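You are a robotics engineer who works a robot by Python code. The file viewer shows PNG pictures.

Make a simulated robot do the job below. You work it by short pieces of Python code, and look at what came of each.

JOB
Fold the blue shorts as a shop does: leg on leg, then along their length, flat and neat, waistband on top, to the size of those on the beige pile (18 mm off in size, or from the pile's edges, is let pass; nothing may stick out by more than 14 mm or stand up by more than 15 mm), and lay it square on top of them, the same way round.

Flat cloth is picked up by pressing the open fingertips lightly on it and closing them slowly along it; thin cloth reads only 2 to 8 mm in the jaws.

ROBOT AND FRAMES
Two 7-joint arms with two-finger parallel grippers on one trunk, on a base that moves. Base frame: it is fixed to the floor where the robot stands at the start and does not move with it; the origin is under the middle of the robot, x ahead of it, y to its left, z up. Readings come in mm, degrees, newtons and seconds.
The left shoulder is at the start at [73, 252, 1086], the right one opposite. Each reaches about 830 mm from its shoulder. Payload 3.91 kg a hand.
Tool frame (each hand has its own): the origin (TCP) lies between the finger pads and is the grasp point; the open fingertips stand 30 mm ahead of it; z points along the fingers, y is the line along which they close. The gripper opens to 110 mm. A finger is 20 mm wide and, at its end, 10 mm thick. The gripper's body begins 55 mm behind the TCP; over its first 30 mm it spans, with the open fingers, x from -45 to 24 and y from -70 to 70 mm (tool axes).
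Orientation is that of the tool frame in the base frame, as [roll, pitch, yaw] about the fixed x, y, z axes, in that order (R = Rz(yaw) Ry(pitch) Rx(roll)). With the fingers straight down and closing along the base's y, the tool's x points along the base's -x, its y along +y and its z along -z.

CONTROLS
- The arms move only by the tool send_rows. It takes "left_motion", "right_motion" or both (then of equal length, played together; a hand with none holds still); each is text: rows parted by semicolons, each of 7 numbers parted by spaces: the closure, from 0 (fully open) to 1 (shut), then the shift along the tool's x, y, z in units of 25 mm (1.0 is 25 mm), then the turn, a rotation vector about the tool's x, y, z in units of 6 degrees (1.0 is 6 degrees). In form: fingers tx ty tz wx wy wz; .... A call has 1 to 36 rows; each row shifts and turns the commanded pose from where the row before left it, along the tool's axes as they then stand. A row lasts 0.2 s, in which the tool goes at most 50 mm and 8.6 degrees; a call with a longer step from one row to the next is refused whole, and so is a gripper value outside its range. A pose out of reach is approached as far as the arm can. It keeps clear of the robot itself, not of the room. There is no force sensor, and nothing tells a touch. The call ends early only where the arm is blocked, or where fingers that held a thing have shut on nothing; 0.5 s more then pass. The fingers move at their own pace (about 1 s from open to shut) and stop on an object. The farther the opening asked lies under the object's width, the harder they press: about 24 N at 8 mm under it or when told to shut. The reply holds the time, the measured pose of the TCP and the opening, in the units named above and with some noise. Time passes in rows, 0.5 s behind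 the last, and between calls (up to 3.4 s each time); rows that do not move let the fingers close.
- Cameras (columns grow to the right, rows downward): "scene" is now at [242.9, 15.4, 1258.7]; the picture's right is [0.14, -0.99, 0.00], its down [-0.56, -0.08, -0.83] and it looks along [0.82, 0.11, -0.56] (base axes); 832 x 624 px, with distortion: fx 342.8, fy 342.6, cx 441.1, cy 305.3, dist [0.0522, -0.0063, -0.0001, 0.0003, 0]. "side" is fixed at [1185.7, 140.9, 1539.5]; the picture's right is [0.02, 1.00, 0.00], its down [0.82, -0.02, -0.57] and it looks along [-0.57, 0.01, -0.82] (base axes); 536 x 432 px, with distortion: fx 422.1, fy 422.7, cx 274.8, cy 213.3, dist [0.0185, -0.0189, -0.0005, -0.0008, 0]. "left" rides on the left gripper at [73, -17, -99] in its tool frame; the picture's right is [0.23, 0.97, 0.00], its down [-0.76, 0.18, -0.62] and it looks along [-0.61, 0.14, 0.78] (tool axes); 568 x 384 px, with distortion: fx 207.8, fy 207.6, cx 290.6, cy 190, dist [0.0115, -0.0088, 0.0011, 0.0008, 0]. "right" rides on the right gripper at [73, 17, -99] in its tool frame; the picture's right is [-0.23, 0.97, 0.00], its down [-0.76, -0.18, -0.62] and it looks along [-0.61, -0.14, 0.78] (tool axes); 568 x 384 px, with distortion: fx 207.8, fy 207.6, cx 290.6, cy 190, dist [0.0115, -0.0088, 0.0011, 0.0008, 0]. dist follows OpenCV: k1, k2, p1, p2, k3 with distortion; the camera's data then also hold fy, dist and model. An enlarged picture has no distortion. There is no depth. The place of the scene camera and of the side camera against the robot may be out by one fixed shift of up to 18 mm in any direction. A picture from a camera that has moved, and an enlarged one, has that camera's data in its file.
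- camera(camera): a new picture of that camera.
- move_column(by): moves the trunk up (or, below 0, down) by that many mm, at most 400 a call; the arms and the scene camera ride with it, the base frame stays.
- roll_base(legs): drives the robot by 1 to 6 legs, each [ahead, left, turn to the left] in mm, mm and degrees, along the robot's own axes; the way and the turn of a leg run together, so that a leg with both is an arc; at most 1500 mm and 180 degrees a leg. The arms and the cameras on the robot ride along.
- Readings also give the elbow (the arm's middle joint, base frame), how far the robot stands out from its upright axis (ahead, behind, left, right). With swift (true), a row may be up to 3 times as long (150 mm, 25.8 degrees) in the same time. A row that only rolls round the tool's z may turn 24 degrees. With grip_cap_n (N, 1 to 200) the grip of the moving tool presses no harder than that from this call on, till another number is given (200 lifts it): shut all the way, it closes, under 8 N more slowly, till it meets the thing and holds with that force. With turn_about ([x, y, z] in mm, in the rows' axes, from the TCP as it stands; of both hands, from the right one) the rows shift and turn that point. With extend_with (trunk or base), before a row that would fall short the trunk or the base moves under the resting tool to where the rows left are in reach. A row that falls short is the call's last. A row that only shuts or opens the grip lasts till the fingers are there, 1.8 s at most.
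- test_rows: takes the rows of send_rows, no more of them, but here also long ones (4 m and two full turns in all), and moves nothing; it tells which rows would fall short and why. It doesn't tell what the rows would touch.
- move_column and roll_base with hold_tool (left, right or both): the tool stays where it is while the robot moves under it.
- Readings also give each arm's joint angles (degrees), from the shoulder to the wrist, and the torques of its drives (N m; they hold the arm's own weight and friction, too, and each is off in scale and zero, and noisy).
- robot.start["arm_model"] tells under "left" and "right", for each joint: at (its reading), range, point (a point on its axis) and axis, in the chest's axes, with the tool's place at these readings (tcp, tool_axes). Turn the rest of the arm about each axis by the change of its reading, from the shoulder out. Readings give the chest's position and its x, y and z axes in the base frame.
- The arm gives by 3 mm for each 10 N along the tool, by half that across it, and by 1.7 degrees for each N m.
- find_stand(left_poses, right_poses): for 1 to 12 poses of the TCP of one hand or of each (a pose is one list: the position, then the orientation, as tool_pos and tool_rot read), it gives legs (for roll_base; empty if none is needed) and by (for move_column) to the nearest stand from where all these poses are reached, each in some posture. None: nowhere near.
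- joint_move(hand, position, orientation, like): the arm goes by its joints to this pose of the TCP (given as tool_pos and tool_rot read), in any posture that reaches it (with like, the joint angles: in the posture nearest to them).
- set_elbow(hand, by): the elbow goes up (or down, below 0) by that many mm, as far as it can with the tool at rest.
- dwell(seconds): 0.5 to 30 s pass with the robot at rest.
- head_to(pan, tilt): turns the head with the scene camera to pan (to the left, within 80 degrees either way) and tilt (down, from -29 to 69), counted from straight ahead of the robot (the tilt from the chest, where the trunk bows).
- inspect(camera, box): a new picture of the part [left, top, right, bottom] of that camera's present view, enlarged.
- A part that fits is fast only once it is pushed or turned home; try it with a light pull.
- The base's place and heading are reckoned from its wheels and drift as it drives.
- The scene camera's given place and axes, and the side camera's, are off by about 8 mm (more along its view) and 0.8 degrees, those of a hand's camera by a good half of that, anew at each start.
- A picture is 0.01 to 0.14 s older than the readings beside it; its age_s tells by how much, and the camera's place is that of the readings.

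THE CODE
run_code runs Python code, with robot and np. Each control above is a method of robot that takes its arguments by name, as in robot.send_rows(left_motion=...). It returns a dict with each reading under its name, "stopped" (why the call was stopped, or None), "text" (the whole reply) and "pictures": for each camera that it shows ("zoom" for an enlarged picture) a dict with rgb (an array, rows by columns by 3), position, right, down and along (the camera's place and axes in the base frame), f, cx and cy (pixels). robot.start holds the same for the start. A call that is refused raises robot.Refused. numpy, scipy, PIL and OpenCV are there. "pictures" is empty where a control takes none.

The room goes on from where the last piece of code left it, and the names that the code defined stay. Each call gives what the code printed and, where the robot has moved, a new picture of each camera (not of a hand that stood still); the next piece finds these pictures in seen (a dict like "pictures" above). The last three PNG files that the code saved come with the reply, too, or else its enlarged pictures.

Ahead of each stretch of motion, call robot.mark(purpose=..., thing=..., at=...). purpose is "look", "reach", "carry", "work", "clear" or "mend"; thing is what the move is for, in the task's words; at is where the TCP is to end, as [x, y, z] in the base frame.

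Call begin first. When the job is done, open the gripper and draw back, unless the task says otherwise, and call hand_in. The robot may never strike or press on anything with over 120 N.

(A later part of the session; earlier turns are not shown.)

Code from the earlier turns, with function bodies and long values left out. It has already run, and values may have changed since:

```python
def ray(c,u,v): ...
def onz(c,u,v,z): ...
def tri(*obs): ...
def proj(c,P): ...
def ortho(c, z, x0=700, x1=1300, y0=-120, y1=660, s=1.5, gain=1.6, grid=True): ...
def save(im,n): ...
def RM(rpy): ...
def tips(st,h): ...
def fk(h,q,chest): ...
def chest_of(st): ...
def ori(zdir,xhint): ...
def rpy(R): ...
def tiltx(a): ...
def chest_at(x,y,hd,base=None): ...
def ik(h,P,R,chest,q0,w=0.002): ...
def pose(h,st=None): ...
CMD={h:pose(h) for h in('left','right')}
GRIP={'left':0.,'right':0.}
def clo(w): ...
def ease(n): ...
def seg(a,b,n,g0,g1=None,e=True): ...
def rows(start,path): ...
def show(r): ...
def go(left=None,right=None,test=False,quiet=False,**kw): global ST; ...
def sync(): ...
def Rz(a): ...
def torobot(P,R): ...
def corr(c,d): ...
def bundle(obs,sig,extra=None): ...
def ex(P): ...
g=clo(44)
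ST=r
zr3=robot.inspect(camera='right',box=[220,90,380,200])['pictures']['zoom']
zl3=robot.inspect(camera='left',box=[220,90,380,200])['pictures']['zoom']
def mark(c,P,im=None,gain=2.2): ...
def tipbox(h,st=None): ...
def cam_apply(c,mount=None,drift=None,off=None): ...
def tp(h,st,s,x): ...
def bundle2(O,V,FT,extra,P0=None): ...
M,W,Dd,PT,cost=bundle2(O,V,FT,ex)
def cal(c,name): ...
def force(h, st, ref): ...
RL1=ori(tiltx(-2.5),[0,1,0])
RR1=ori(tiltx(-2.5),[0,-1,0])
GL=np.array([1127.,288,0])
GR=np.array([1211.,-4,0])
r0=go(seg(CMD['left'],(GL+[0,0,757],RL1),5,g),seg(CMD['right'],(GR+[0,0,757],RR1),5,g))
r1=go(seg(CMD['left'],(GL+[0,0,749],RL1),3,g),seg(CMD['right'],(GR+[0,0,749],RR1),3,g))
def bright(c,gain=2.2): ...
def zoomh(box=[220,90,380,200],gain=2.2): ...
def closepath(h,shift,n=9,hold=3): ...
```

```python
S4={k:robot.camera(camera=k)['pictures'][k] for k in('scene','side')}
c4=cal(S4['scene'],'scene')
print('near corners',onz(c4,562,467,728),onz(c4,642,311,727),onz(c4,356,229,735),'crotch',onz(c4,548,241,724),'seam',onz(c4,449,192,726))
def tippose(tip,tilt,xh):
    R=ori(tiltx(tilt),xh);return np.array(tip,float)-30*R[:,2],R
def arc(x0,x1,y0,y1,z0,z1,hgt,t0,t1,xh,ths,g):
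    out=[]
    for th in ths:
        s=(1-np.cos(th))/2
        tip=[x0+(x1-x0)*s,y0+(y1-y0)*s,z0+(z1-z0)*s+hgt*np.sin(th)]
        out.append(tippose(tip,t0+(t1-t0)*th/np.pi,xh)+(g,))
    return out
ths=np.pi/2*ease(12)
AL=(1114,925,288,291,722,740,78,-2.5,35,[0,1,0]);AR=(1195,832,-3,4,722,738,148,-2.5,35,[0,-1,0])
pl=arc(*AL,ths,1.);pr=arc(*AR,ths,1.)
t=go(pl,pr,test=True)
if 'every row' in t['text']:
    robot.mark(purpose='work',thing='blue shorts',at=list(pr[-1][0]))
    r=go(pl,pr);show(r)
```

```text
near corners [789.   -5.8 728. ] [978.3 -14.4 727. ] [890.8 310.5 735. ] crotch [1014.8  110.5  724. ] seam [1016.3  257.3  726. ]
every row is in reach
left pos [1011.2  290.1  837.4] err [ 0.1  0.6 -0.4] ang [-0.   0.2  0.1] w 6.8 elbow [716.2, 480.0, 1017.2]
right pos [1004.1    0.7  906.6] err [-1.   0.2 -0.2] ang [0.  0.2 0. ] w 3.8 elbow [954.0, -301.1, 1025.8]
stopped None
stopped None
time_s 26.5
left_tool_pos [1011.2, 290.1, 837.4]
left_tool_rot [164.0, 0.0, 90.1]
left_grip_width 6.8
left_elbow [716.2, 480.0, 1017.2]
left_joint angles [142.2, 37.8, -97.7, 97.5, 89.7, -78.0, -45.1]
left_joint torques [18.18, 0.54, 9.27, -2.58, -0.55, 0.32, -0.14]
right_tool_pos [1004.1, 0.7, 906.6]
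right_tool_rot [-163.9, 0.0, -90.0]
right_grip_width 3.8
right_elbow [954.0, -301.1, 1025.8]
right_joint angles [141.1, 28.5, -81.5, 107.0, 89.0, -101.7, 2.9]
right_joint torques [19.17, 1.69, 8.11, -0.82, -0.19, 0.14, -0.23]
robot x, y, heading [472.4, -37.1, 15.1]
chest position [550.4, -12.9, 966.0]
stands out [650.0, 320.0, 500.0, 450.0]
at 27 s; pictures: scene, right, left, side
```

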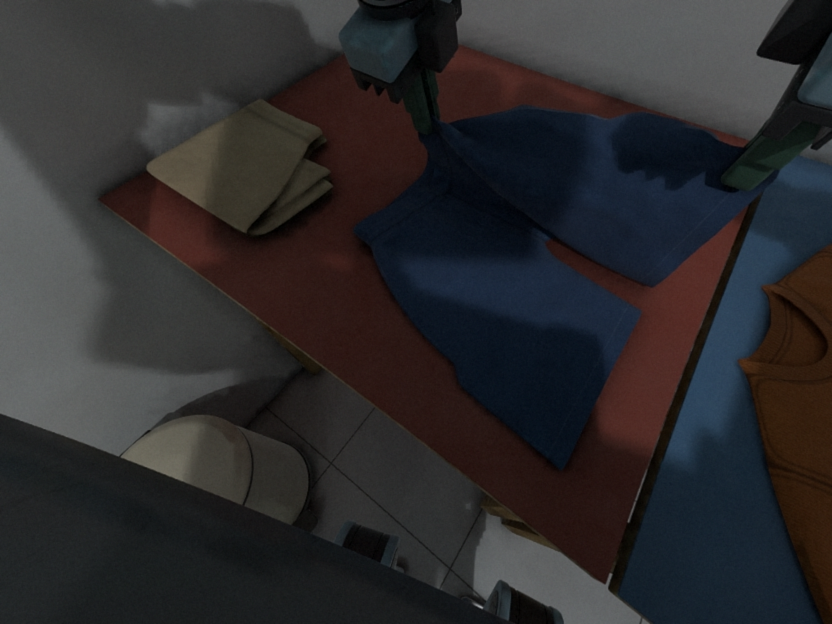

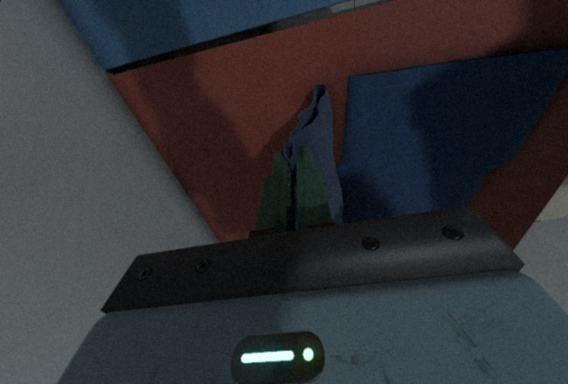

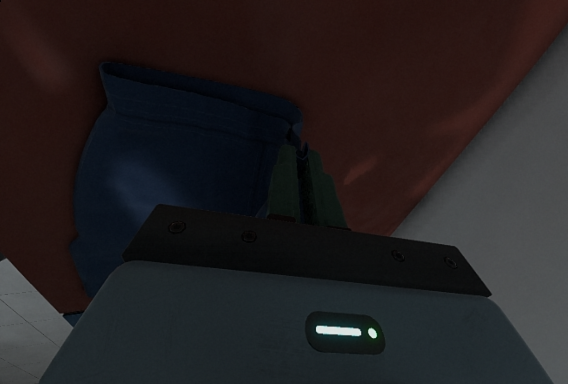

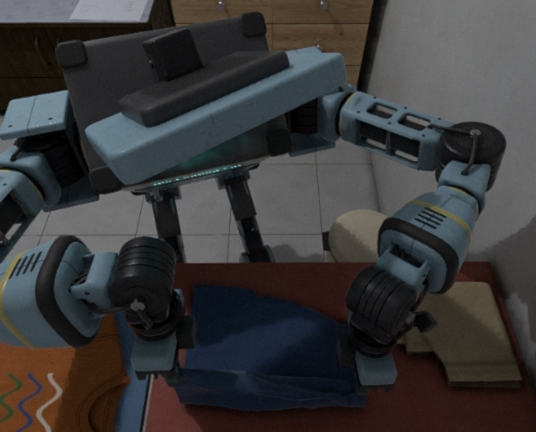

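```python
ths=np.pi/2+np.pi/2*ease(12)
AL=(1114,930,288,291,722,740,78,-2.5,35,[0,1,0]);AR=(1195,828,-3,10,722,738,148,-2.5,35,[0,-1,0])
pl=arc(*AL,ths,1.);pr=arc(*AR,ths,1.)
t=go(pl,pr,test=True)
for nm,ch in(('low',chest_of(ST)),('high',chest_at(472.4,-37.1,15.4))):
  for h,p in(('left',pl),('right',pr)):
    q=ST[h+'_joint angles']
    for k in(3,7,11):
        q,e,el=ik(h,p[k][0],p[k][1],ch,q);print(nm,h,p[k][0],q,round(e,1),el)
z=zoomh([200,40,440,210])
```

```text
right hand would fall short: row 8, 9, 10, 11, 12 (row 8: the arm would meet the robot's body; short by 20.0 mm and 1.0 degrees; the last pose is in reach with the trunk moved by 50.0 mm; with extend_with the robot looks for a place from which the rows are in reach)
low left [969.6 290.2 832.6] [142.5  45.6 -97.9 112.2  82.8 -74.9 -36.9] 0.0 [ 681.   508.6 1012.1]
low left [925.  290.8 800.2] [138.7  53.9 -99.7 127.6  68.  -70.6 -26.6] 0.0 [643.  534.  988.7]
low left [912.8 291.  764.6] [ 132.9   56.8 -102.2  132.9   53.3  -67.1  -20.2] 0.0 [629.5 541.9 964. ]
low right [918.    6.4 893.7] [ 142.8   24.9  -81.7  123.6   88.8 -103.4   22.5] 0.0 [ 954.2 -281.1 1036.6]
low right [832.8   9.3 829.7] [ 139.9   12.7  -88.7  138.2   81.4 -106.7   48.5] 0.0 [ 956.2 -208.7 1021.2]
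low right [810.8  10.  762.6] [ 134.2    4.2 -101.5  140.6   68.4 -109.2   60.4] 0.0 [ 951.6 -159.4  982.5]
high left [969.6 290.2 832.6] [ 123.3   42.5 -106.8  106.4   69.1  -61.5  -34.5] 0.0 [ 680.3  492.6 1089.5]
high left [925.  290.8 800.2] [ 116.9   49.8 -107.9  118.7   49.1  -58.8  -22.4] 0.0 [ 643.3  515.9 1061.3]
high left [912.8 291.  764.6] [ 109.6   51.6 -108.6  120.4   33.3  -56.1  -15.1] 0.0 [ 629.3  519.5 1032.4]
high right [918.    6.4 893.7] [122.8  24.8 -95.1 123.7  69.4 -94.5  24.3] 0.0 [ 945.8 -285.  1094.8]
high right [832.8   9.3 829.7] [ 114.7   13.2 -104.8  133.    54.4 -103.9   45.9] 0.0 [ 941.5 -218.7 1043.7]
high right [810.8  10.  762.6] [ 107.5    6.8 -116.4  129.1   41.1 -106.2   53.1] 0.0 [ 926.3 -186.5  997.1]
at 27 s; pictures: scene, side, hands.png
```

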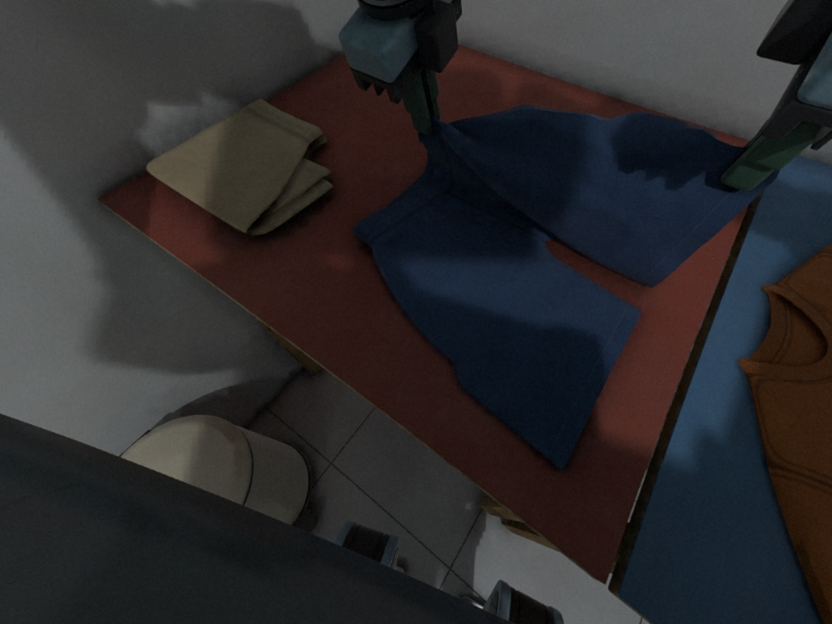

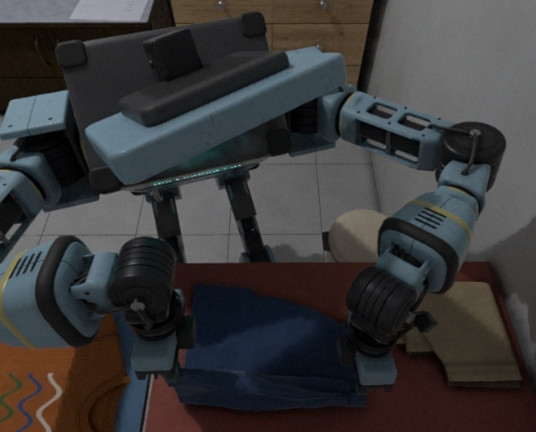

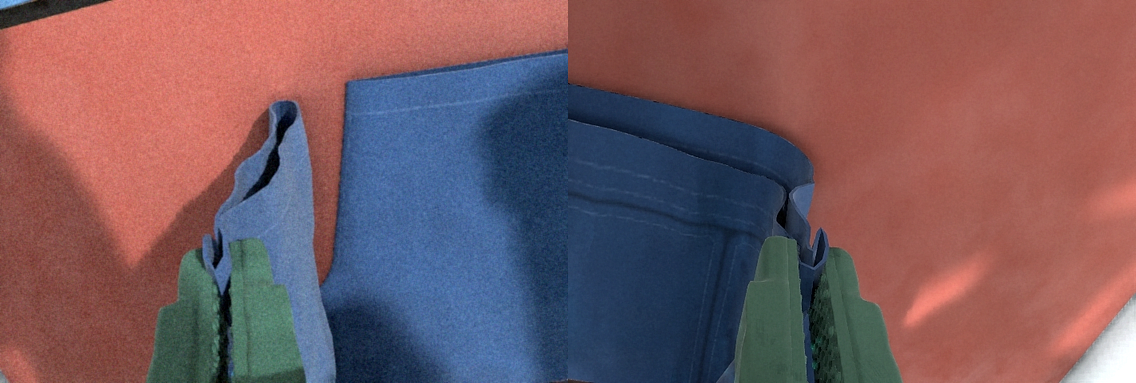

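```python
robot.mark(purpose='work',thing='blue shorts',at=[815,10,785])
r=robot.move_column(by=140,hold_tool='both');ST=r;print(r['stopped'],r['left_tool_pos'],r['right_tool_pos'],r['left_elbow'],r['left_grip_width'],r['right_grip_width']);sync()
ths=np.pi/2+(np.pi/2-0.13)*ease(12)
pl=arc(*AL,ths,1.);pr=arc(*AR,ths,1.)
t=go(pl,pr,test=True)
if 'every row' in t['text'] and not r['stopped']:
    r=go(pl,pr);show(r)
    z=zoomh([200,60,440,230])
```

```text
None [1011.6, 290.2, 836.1] [1004.5, 1.3, 905.9] [714.2, 461.1, 1095.9] 6.8 3.8
every row is in reach
left pos [914.1 290.1 775.6] err [-0.1 -0.9  0.5] ang [-0.1 -0.2  0.2] w 6.5 elbow [636.0, 518.0, 1050.0]
right pos [813.4   9.9 782.6] err [ 0.4 -0.   0.5] ang [ 0.1 -0.3  0.1] w 3.8 elbow [928.9, -185.1, 1034.1]
stopped None
stopped None
time_s 32.7
left_tool_pos [914.1, 290.1, 775.6]
left_tool_rot [146.4, 0.1, 90.2]
left_grip_width 6.5
left_elbow [636.0, 518.0, 1050.0]
left_joint angles [114.0, 50.2, -111.4, 119.9, 37.3, -55.8, -14.8]
left_joint torques [16.18, 3.48, 8.61, -0.89, -0.77, 0.03, -0.16]
right_tool_pos [813.4, 9.9, 782.6]
right_tool_rot [-146.3, 0.1, -89.9]
right_grip_width 3.8
right_elbow [928.9, -185.1, 1034.1]
right_joint angles [113.7, 6.9, -116.5, 130.8, 46.6, -102.1, 54.6]
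right_joint torques [14.13, 1.59, 6.11, 3.94, 0.05, -0.24, -0.37]
robot x, y, heading [472.4, -37.1, 15.1]
chest position [524.7, -20.0, 1098.1]
stands out [540.0, 310.0, 560.0, 350.0]
at 33 s; pictures: scene, right, left, side, hands.png
```

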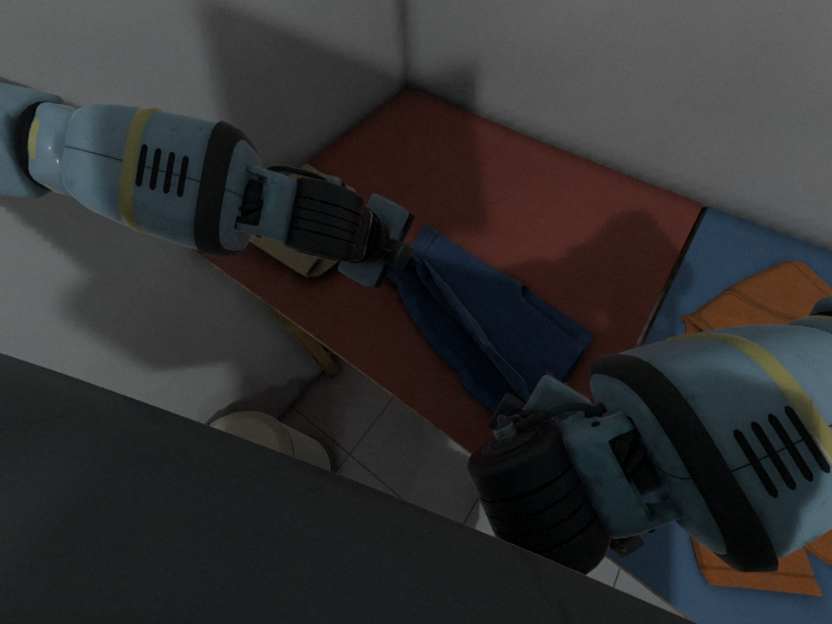

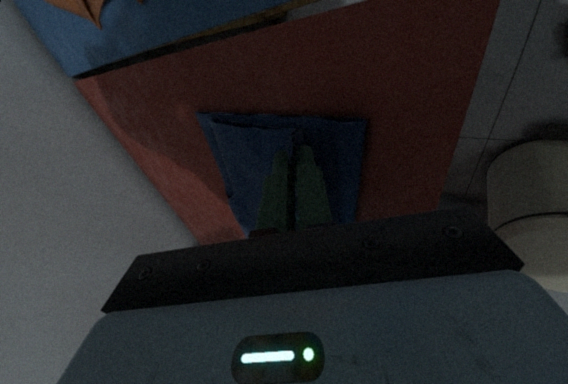

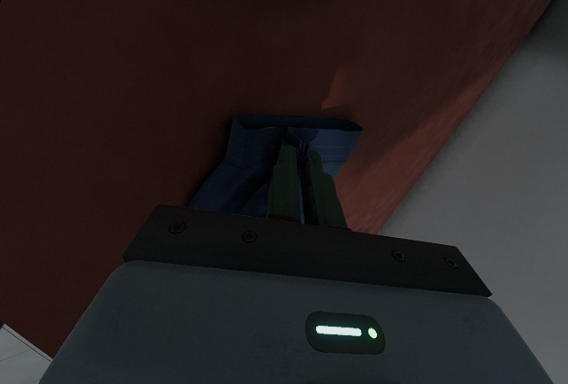

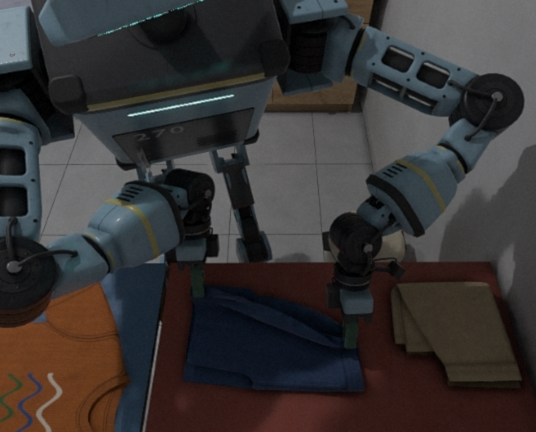

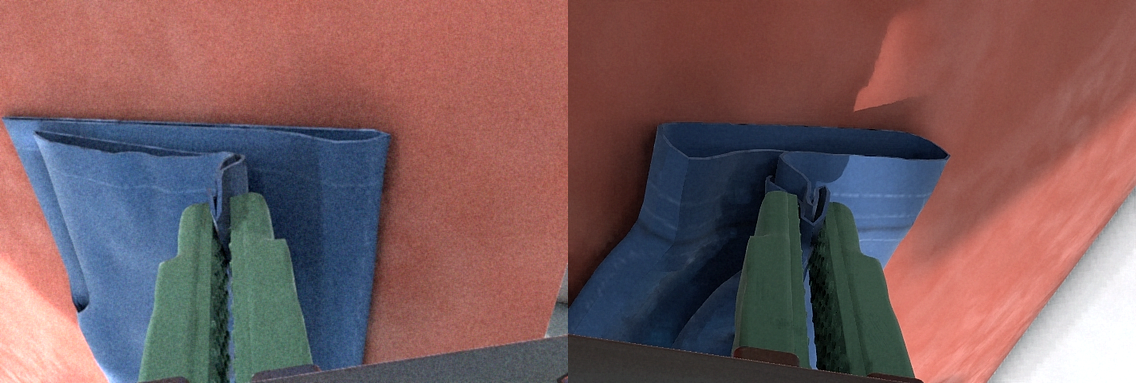

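```python
zr5,zl5=z['right'],z['left']
cr=cal(zr5,'right');cl=cal(zl5,'left')
print('A hem inner',onz(cr,3,117,727),'B hem inner',onz(cr,36,131,733),'A hem outer',onz(cr,390,135,728))
print('A waist near',onz(cl,660-568,125,735),'fold',onz(cl,950-568,157,730))
zs5=robot.inspect(camera='side',box=[170,265,380,410])['pictures']['zoom']
zc5=robot.inspect(camera='scene',box=[370,210,620,430])['pictures']['zoom']
save(bright(zs5,2.2),'a.png');save(bright(zc5,2.8),'b.png')
save(ortho(cal(zs5,'side'),730,740,1060,-60,350,s=2.5,gain=2.2),'c.png')
```

```text
A hem inner [980.  -12.3 727. ] B hem inner [948.1  -8.1 733. ] A hem outer [789.5  -6.5 728. ]
A waist near [887.8 316.1 735. ] fold [1027.8  299.8  730. ]
at 33 s; pictures: a.png, b.png, c.png
```

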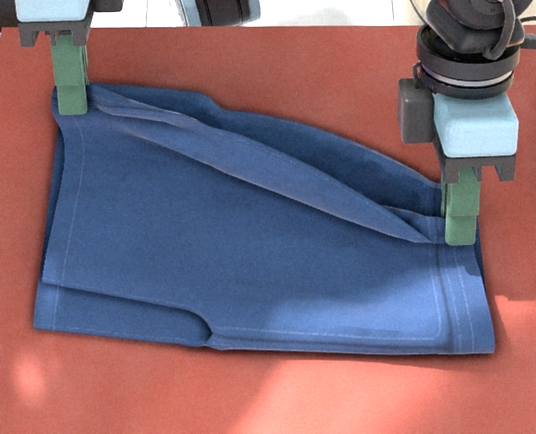

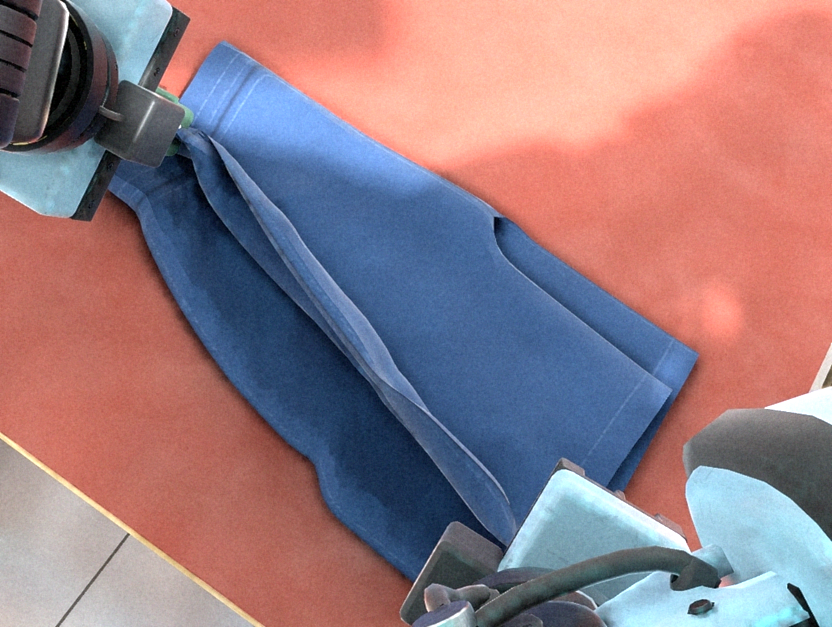

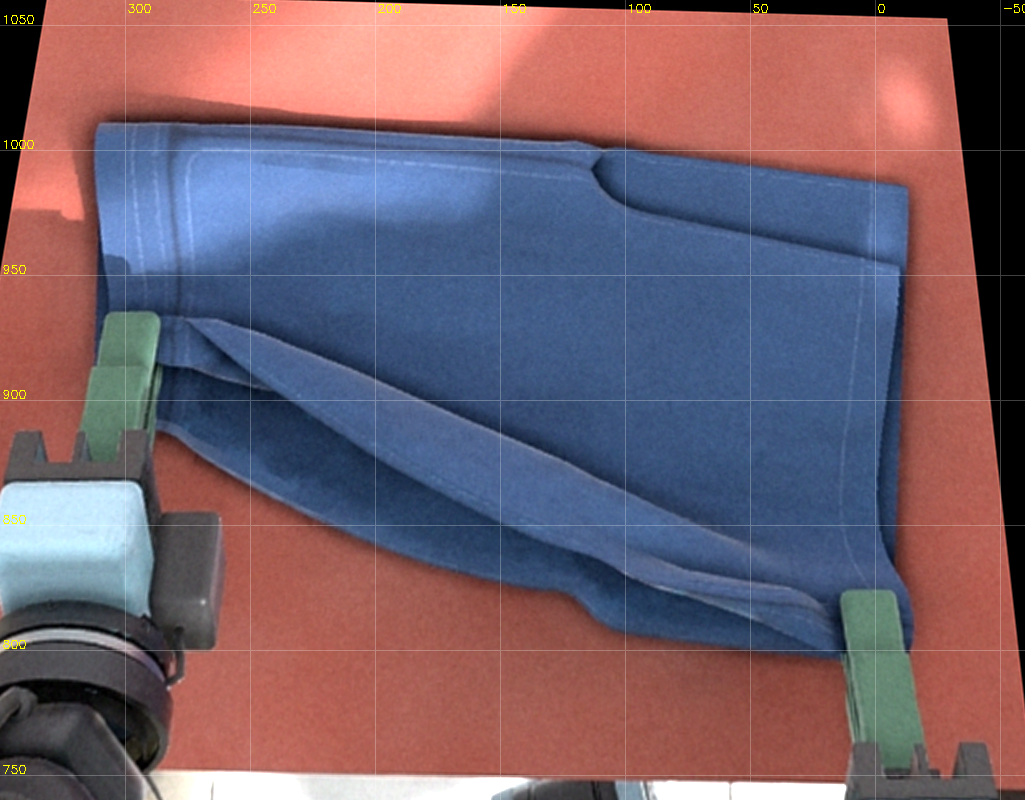

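```python
def tip_of(h): return CMD[h][0]+30*CMD[h][1][:,2]
def line(a,b,t0,t1,xh,n,g,bulge=0,bdir=(-.707,0,.707),e=True):
    a=np.array(a,float);b=np.array(b,float)
    return [tippose(a+(b-a)*s+np.array(bdir)*bulge*4*s*(1-s),t0+(t1-t0)*s,xh)+(g,) for s in (ease(n) if e else np.arange(1,n+1)/n)]
XL=[0,1,0];XR=[0,-1,0]
print(tip_of('left'),tip_of('right'))
pl=line(tip_of('left'),[1016,291,806],33.5,22,XL,9,1.,10)
pr=line(tip_of('right'),[1003,2,876],33.5,22,XR,9,1.,20)
for T in(55,50,45):
    pl2=line([1016,291,806],[950,294,751],22,T,XL,12,1.,6);pr2=line([1003,2,876],[862,7,756],22,T,XR,12,1.,12)
    print(T);t=go(pl+pl2,pr+pr2,test=True)
    for h,p in(('left',pl2),('right',pr2)):
        print(ik(h,p[-1][0],p[-1][1],chest_of(ST),ST[h+'_joint angles']))
```

```text
[930.8 291.  750. ] [829.5   9.9 757.1]
55
every row is in reach
(array([  99.9,   53.6, -107. ,  120.9,   -0.9,  -53.6,    1.8]), np.float64(0.008496310942783213), array([ 605. ,  523.3, 1001.9]))
(array([ 113. ,   -2. , -128.8,  126.2,   34.7, -115. ,   63.1]), np.float64(0.003267342288785839), array([ 913.1, -138.8, 1025.3]))
50
every row is in reach
(array([ 103.6,   52.9, -108. ,  120.7,    8.7,  -53.4,   -2.7]), np.float64(0.0063184693693307484), array([ 613.4,  522.7, 1013.8]))
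(array([ 113.6,    1.2, -125.7,  127.4,   36.3, -111.2,   60.1]), np.float64(0.0022703884055155074), array([ 920. , -155.5, 1029.6]))
45
every row is in reach
(array([ 107.4,   51.8, -109.1,  119.9,   18.3,  -53.4,   -6.9]), np.float64(0.0041539741251841525), array([ 622.8,  521. , 1026.1]))
(array([ 114.4,    4.2, -123. ,  128.3,   38.8, -107. ,   57.4]), np.float64(0.0014500983050467538), array([ 925.8, -171. , 1035.8]))
at 33 s; pictures: scene, side
```

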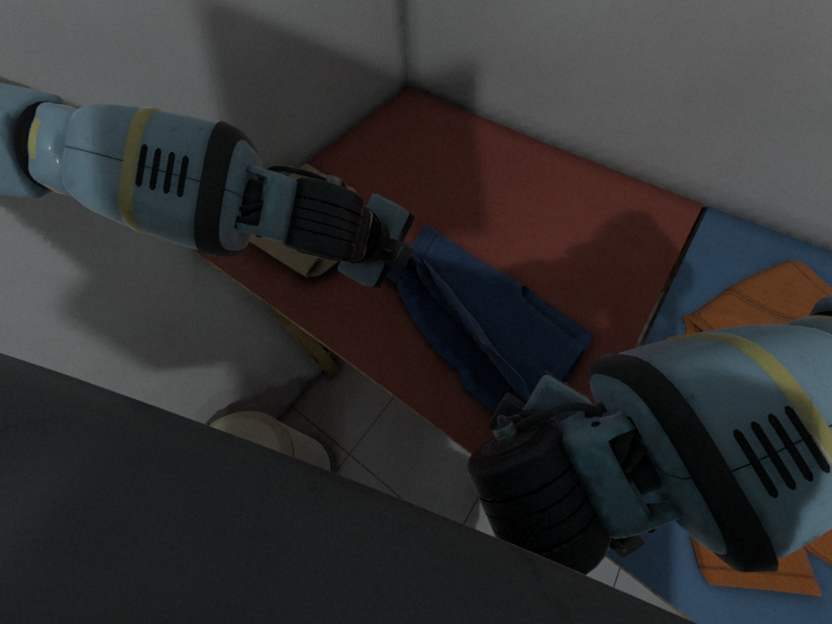

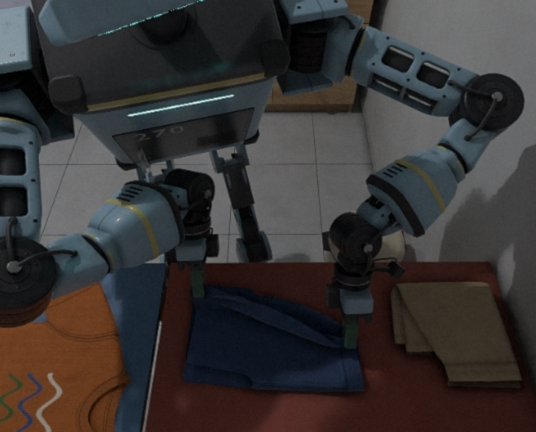

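```python
robot.mark(purpose='mend',thing='blue shorts',at=list(pr[-1][0]))
r=go(pl,pr)
z=zoomh([200,20,440,190])
zs=robot.inspect(camera='side',box=[170,275,380,420])['pictures']['zoom']
save(ortho(cal(zs,'side'),728,740,1060,-60,350,s=2.2,gain=2.2),'c.png')
```

```text
left pos [1004.1  290.2  834.3] err [-0.7 -0.8  0.5] ang [-0.1 -0.6 -0.2] w 6.5 elbow [700.1, 475.0, 1098.0]
right pos [992.    1.3 904.6] err [ 0.2 -0.7  0.8] ang [ 0.2 -0.1  0.2] w 3.4 elbow [936.9, -305.0, 1123.1]
stopped None
at 37 s; pictures: scene, right, left, side, hands.png, c.png
```

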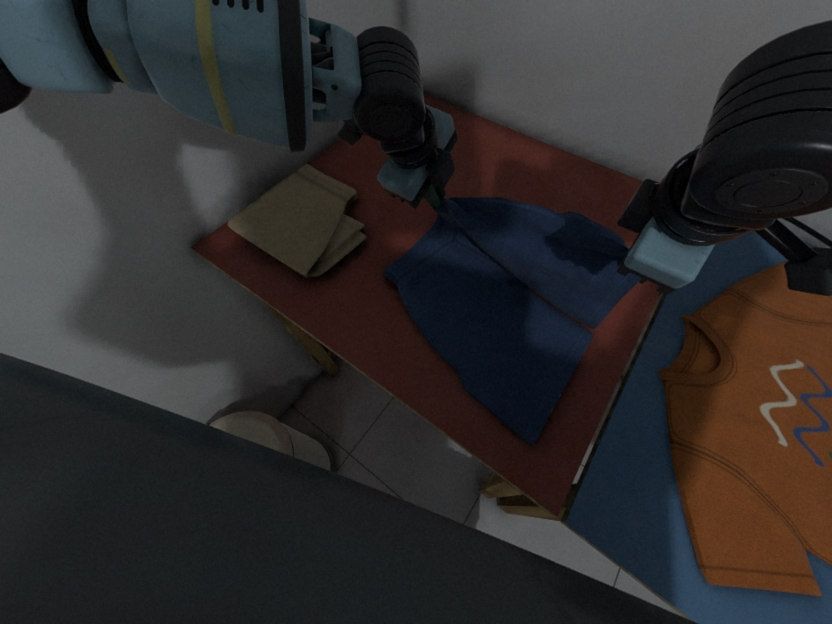

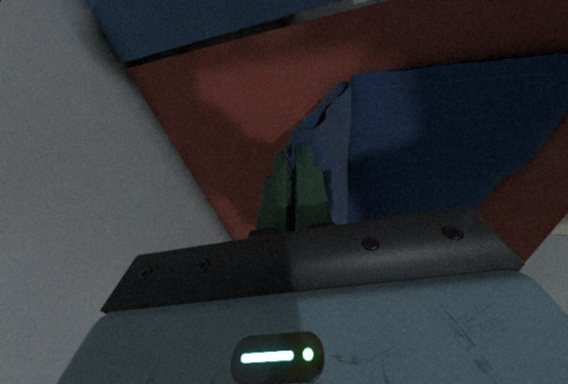

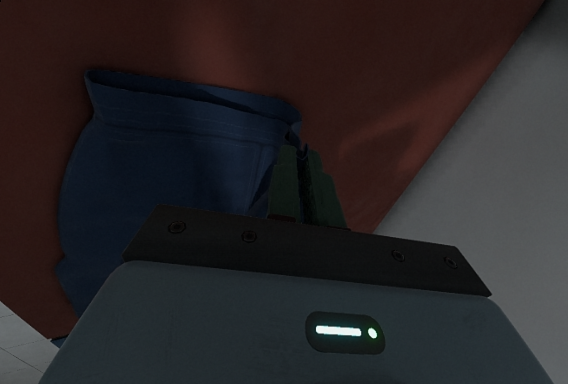

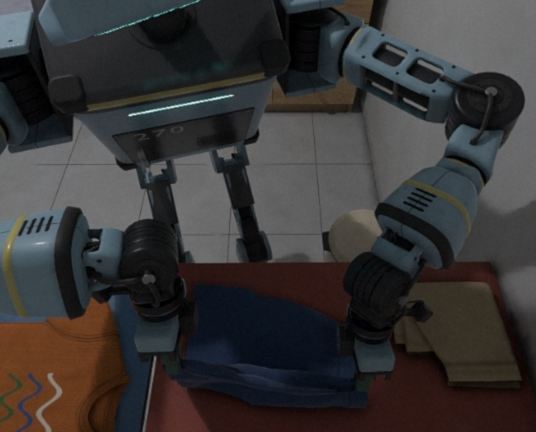

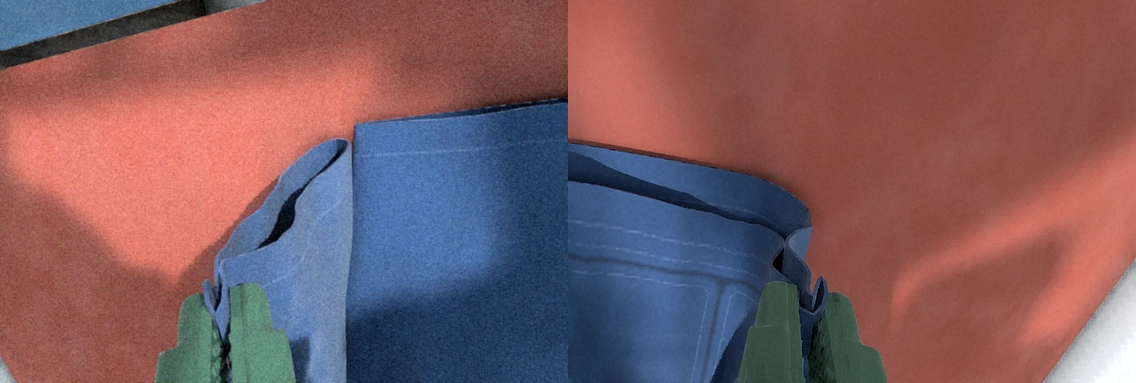

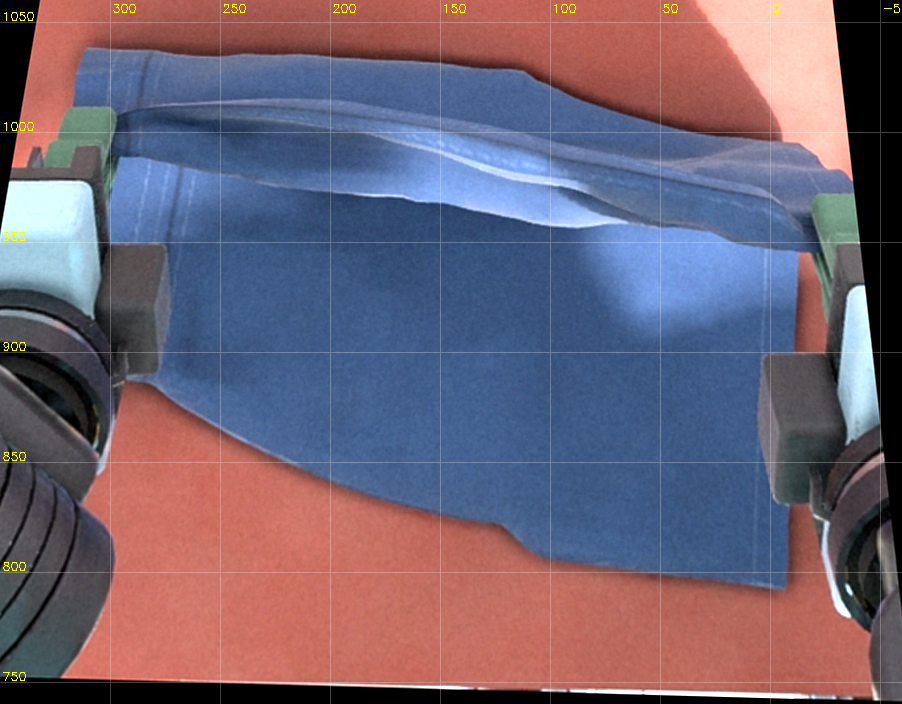

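```python
pl2=line(tip_of('left'),[949,294,751],22,52,XL,13,1.,5);pr2=line(tip_of('right'),[860,6,755],22,52,XR,13,1.,10)
robot.mark(purpose='work',thing='blue shorts',at=list(pr2[-1][0]))
r=go(pl2,pr2)
z=zoomh([200,80,440,250])
zs=robot.inspect(camera='side',box=[170,275,380,420])['pictures']['zoom']
save(ortho(cal(zs,'side'),730,740,1060,-60,350,s=2.4,gain=2.2),'c.png')
zc=robot.inspect(camera='scene',box=[370,210,620,430])['pictures']['zoom'];save(bright(zc,2.8),'b.png')
```

```text
left pos [925.5 293.6 770.4] err [ 0.1 -0.4  0.9] ang [-0.2 -0.4 -0.2] w 6.5 elbow [611.9, 523.1, 1013.8]
right pos [836.2   6.7 773.7] err [-0.2  0.7  0.2] ang [0.2 0.  0. ] w 3.4 elbow [917.0, -158.0, 1014.1]
stopped None
at 40 s; pictures: scene, right, left, side, hands.png, c.png, b.png
```

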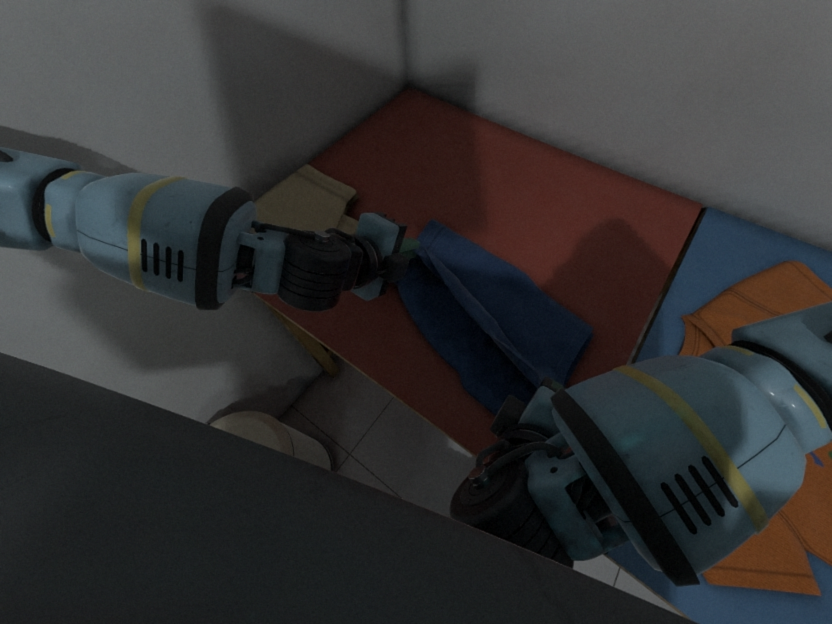

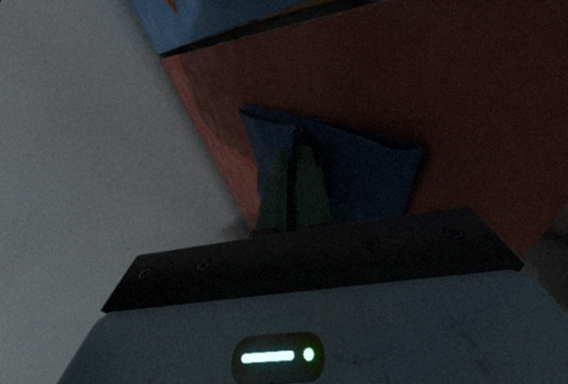

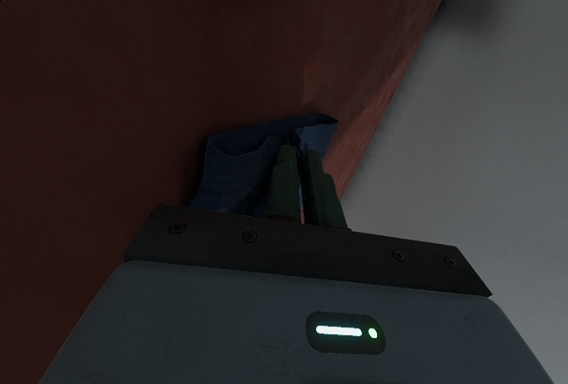

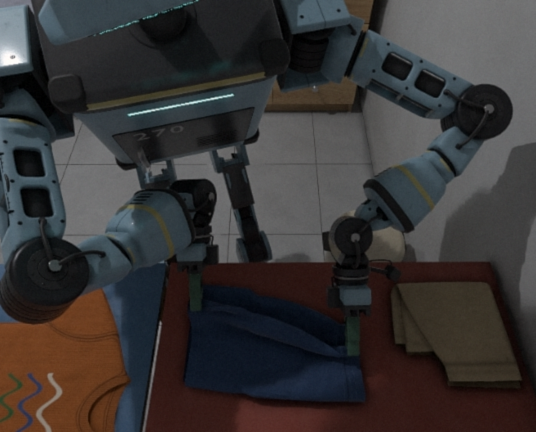

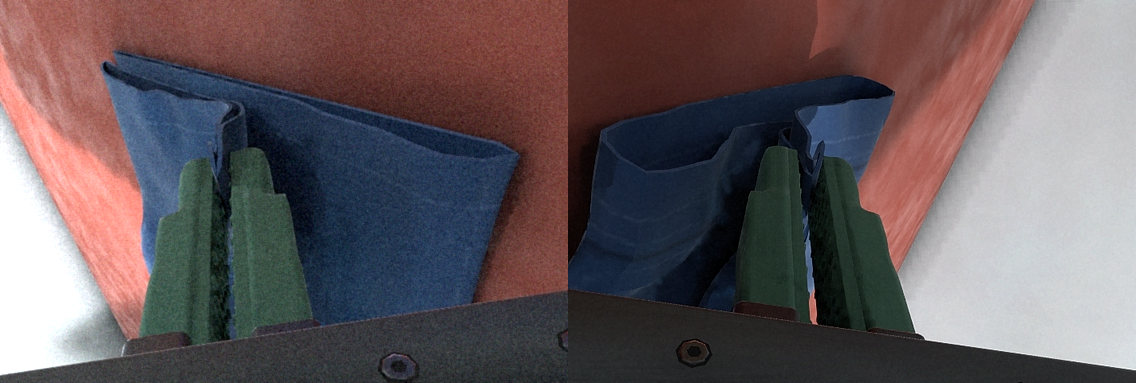

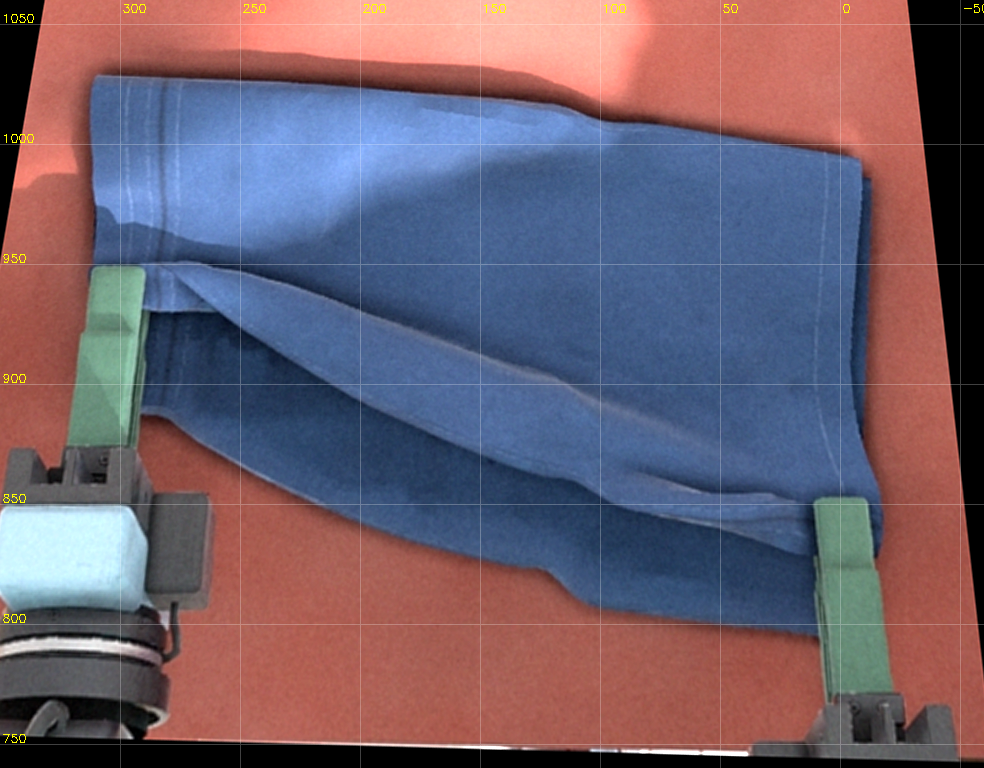

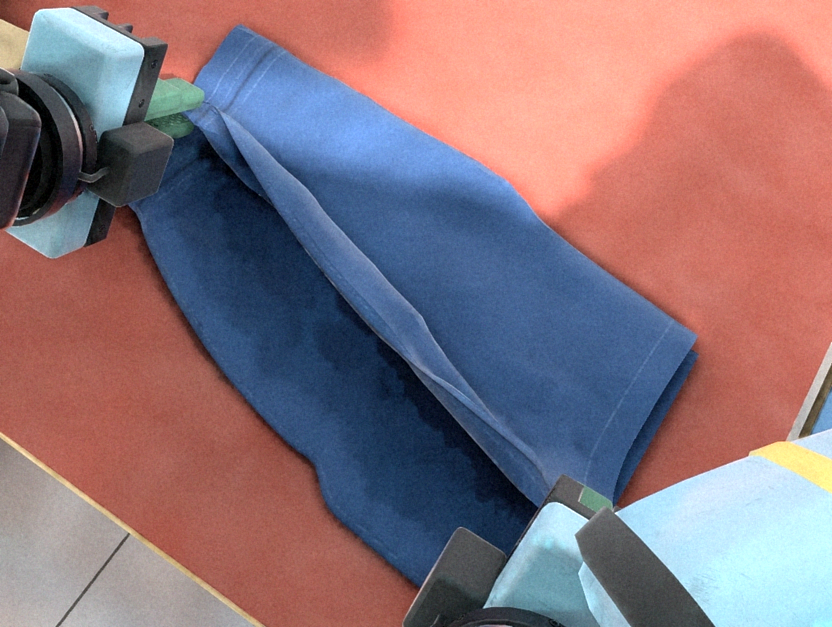

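```python
pl2=line(tip_of('left'),[933,294,746],52,52,XL,4,1.);pr2=line(tip_of('right'),[849,3,744],52,52,XR,4,1.)
robot.mark(purpose='work',thing='blue shorts',at=list(pr2[-1][0]))
r=go(pl2,pr2)
def look1(boxh=[200,80,440,250],zz=730):
    z=zoomh(boxh)
    zs=robot.inspect(camera='side',box=[170,275,380,420])['pictures']['zoom']
    save(ortho(cal(zs,'side'),zz,740,1060,-60,350,s=2.4,gain=2.2),'c.png')
    zc=robot.inspect(camera='scene',box=[370,210,620,450])['pictures']['zoom'];save(bright(zc,2.8),'b.png')
    return z,zs,zc
z,zs,zc=look1()
```

```text
left pos [909.  293.7 764.4] err [-0.4 -0.3 -0.1] ang [-0.2 -0.3 -0.2] w 6.5 elbow [602.0, 527.1, 1010.0]
right pos [825.6   3.4 762.9] err [0.2 0.4 0.4] ang [0.2 0.  0.1] w 3.4 elbow [911.9, -148.2, 1007.9]
stopped None
at 41 s; pictures: scene, right, left, side, hands.png, c.png, b.png
```

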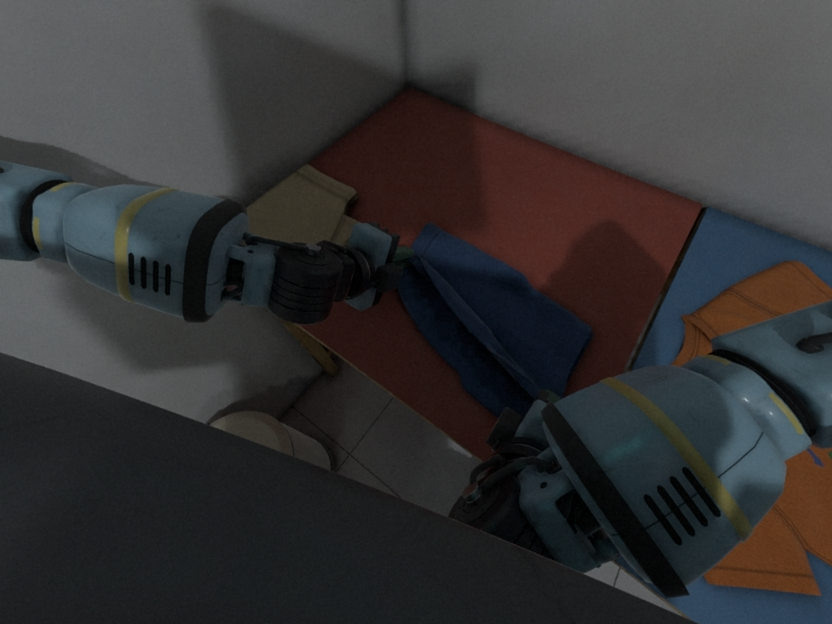

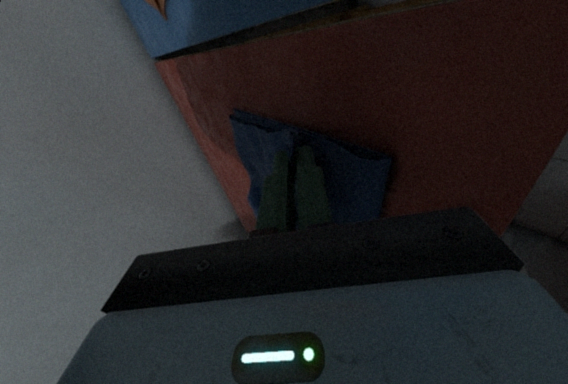

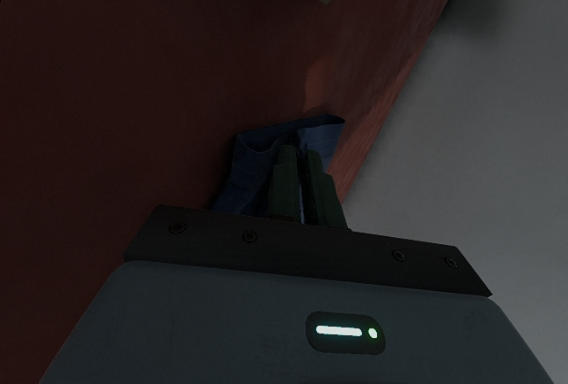

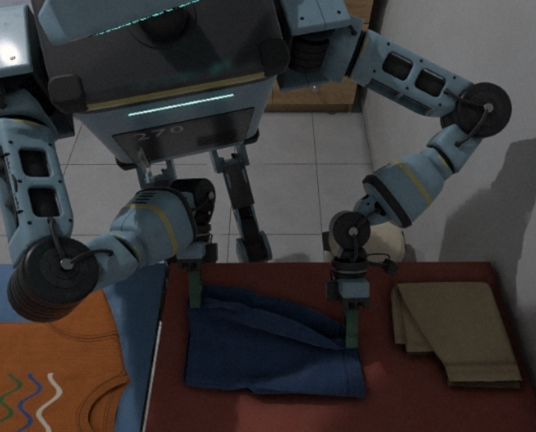

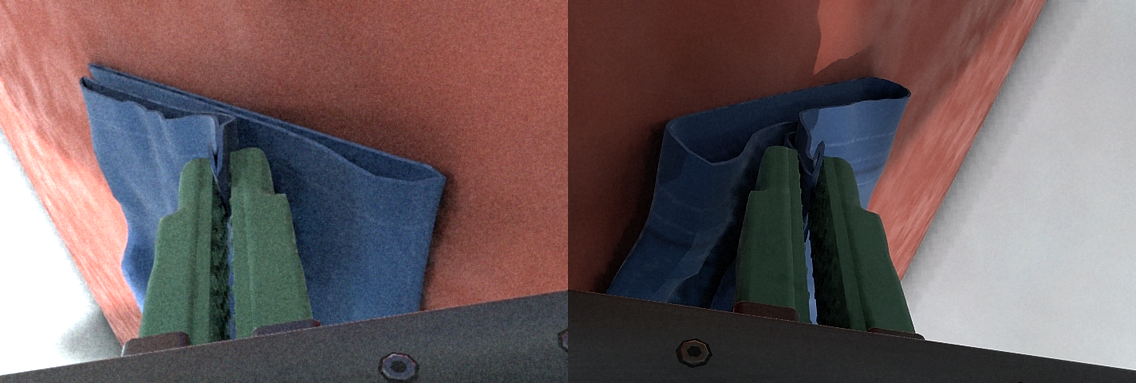

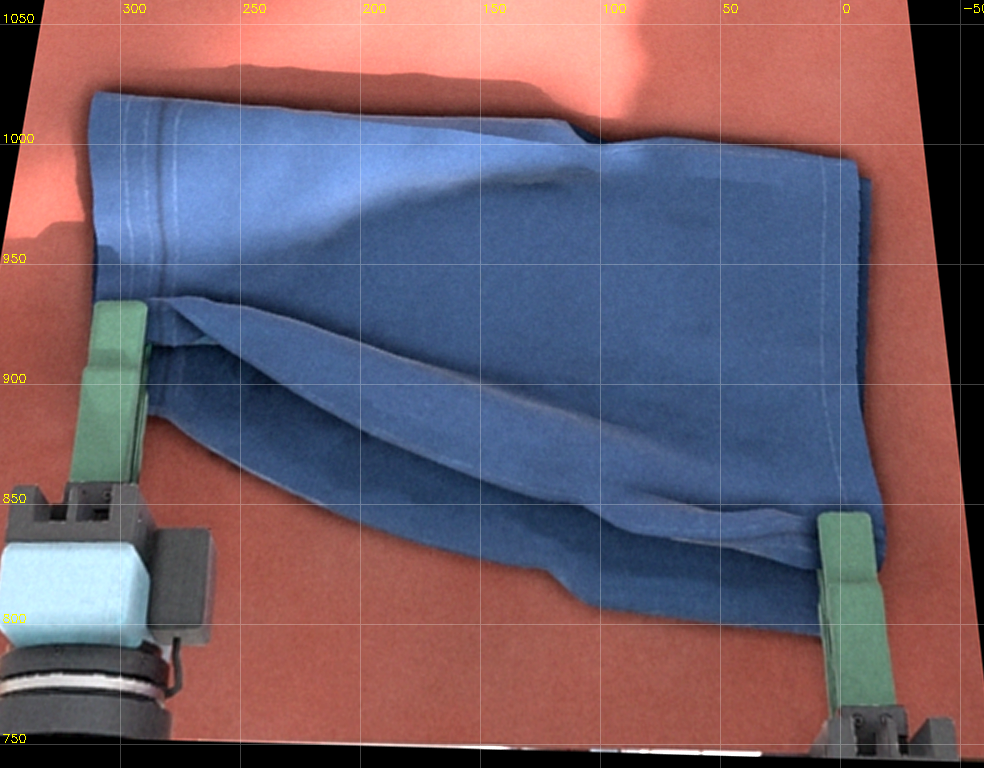

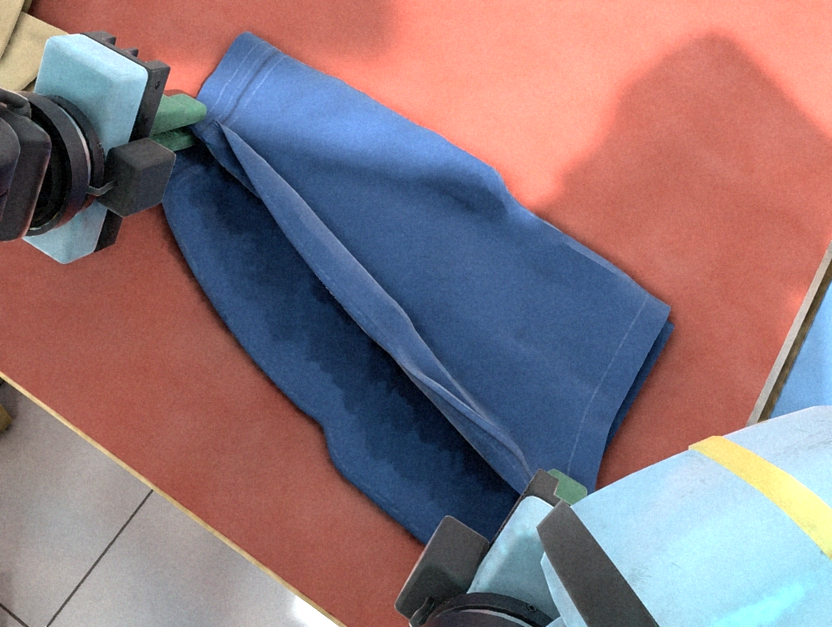

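```python
def openpath(h,w1,n,w0=6,keep=1.0):
    p,R=CMD[h];yv=R[:,1]*np.sign(R[2,1])   # closing axis, pointing up
    return [(p+yv*keep*(w-w0)/2,R,clo(w)) for w in np.linspace(w0,w1,n+1)[1:]]
pl2=line(tip_of('left'),[928,294,745],52,52,XL,3,1.);pr2=line(tip_of('right'),[842,3,743],52,52,XR,3,1.)
robot.mark(purpose='clear',thing='blue shorts',at=list(pr2[-1][0]))
def withcmd(h,path,fn):
    old=CMD[h];CMD[h]=path[-1][:2];out=fn();CMD[h]=old;return path+out
pl2=withcmd('left',pl2,lambda:openpath('left',40,5));pr2=withcmd('right',pr2,lambda:openpath('right',40,5,4))
r=go(pl2,pr2)
z,zs,zc=look1()
```

```text
left pos [915.1 294.2 777. ] err [0.3 0.2 0.1] ang [-0.1 -0.3  0.2] w 39.9 elbow [604.1, 527.1, 1015.9]
right pos [830.    2.9 776.2] err [ 0.6 -0.1  0.5] ang [ 0.3 -0.1  0.2] w 39.9 elbow [913.9, -134.9, 1040.1]
stopped None
at 43 s; pictures: scene, right, left, side, hands.png, c.png, b.png
```

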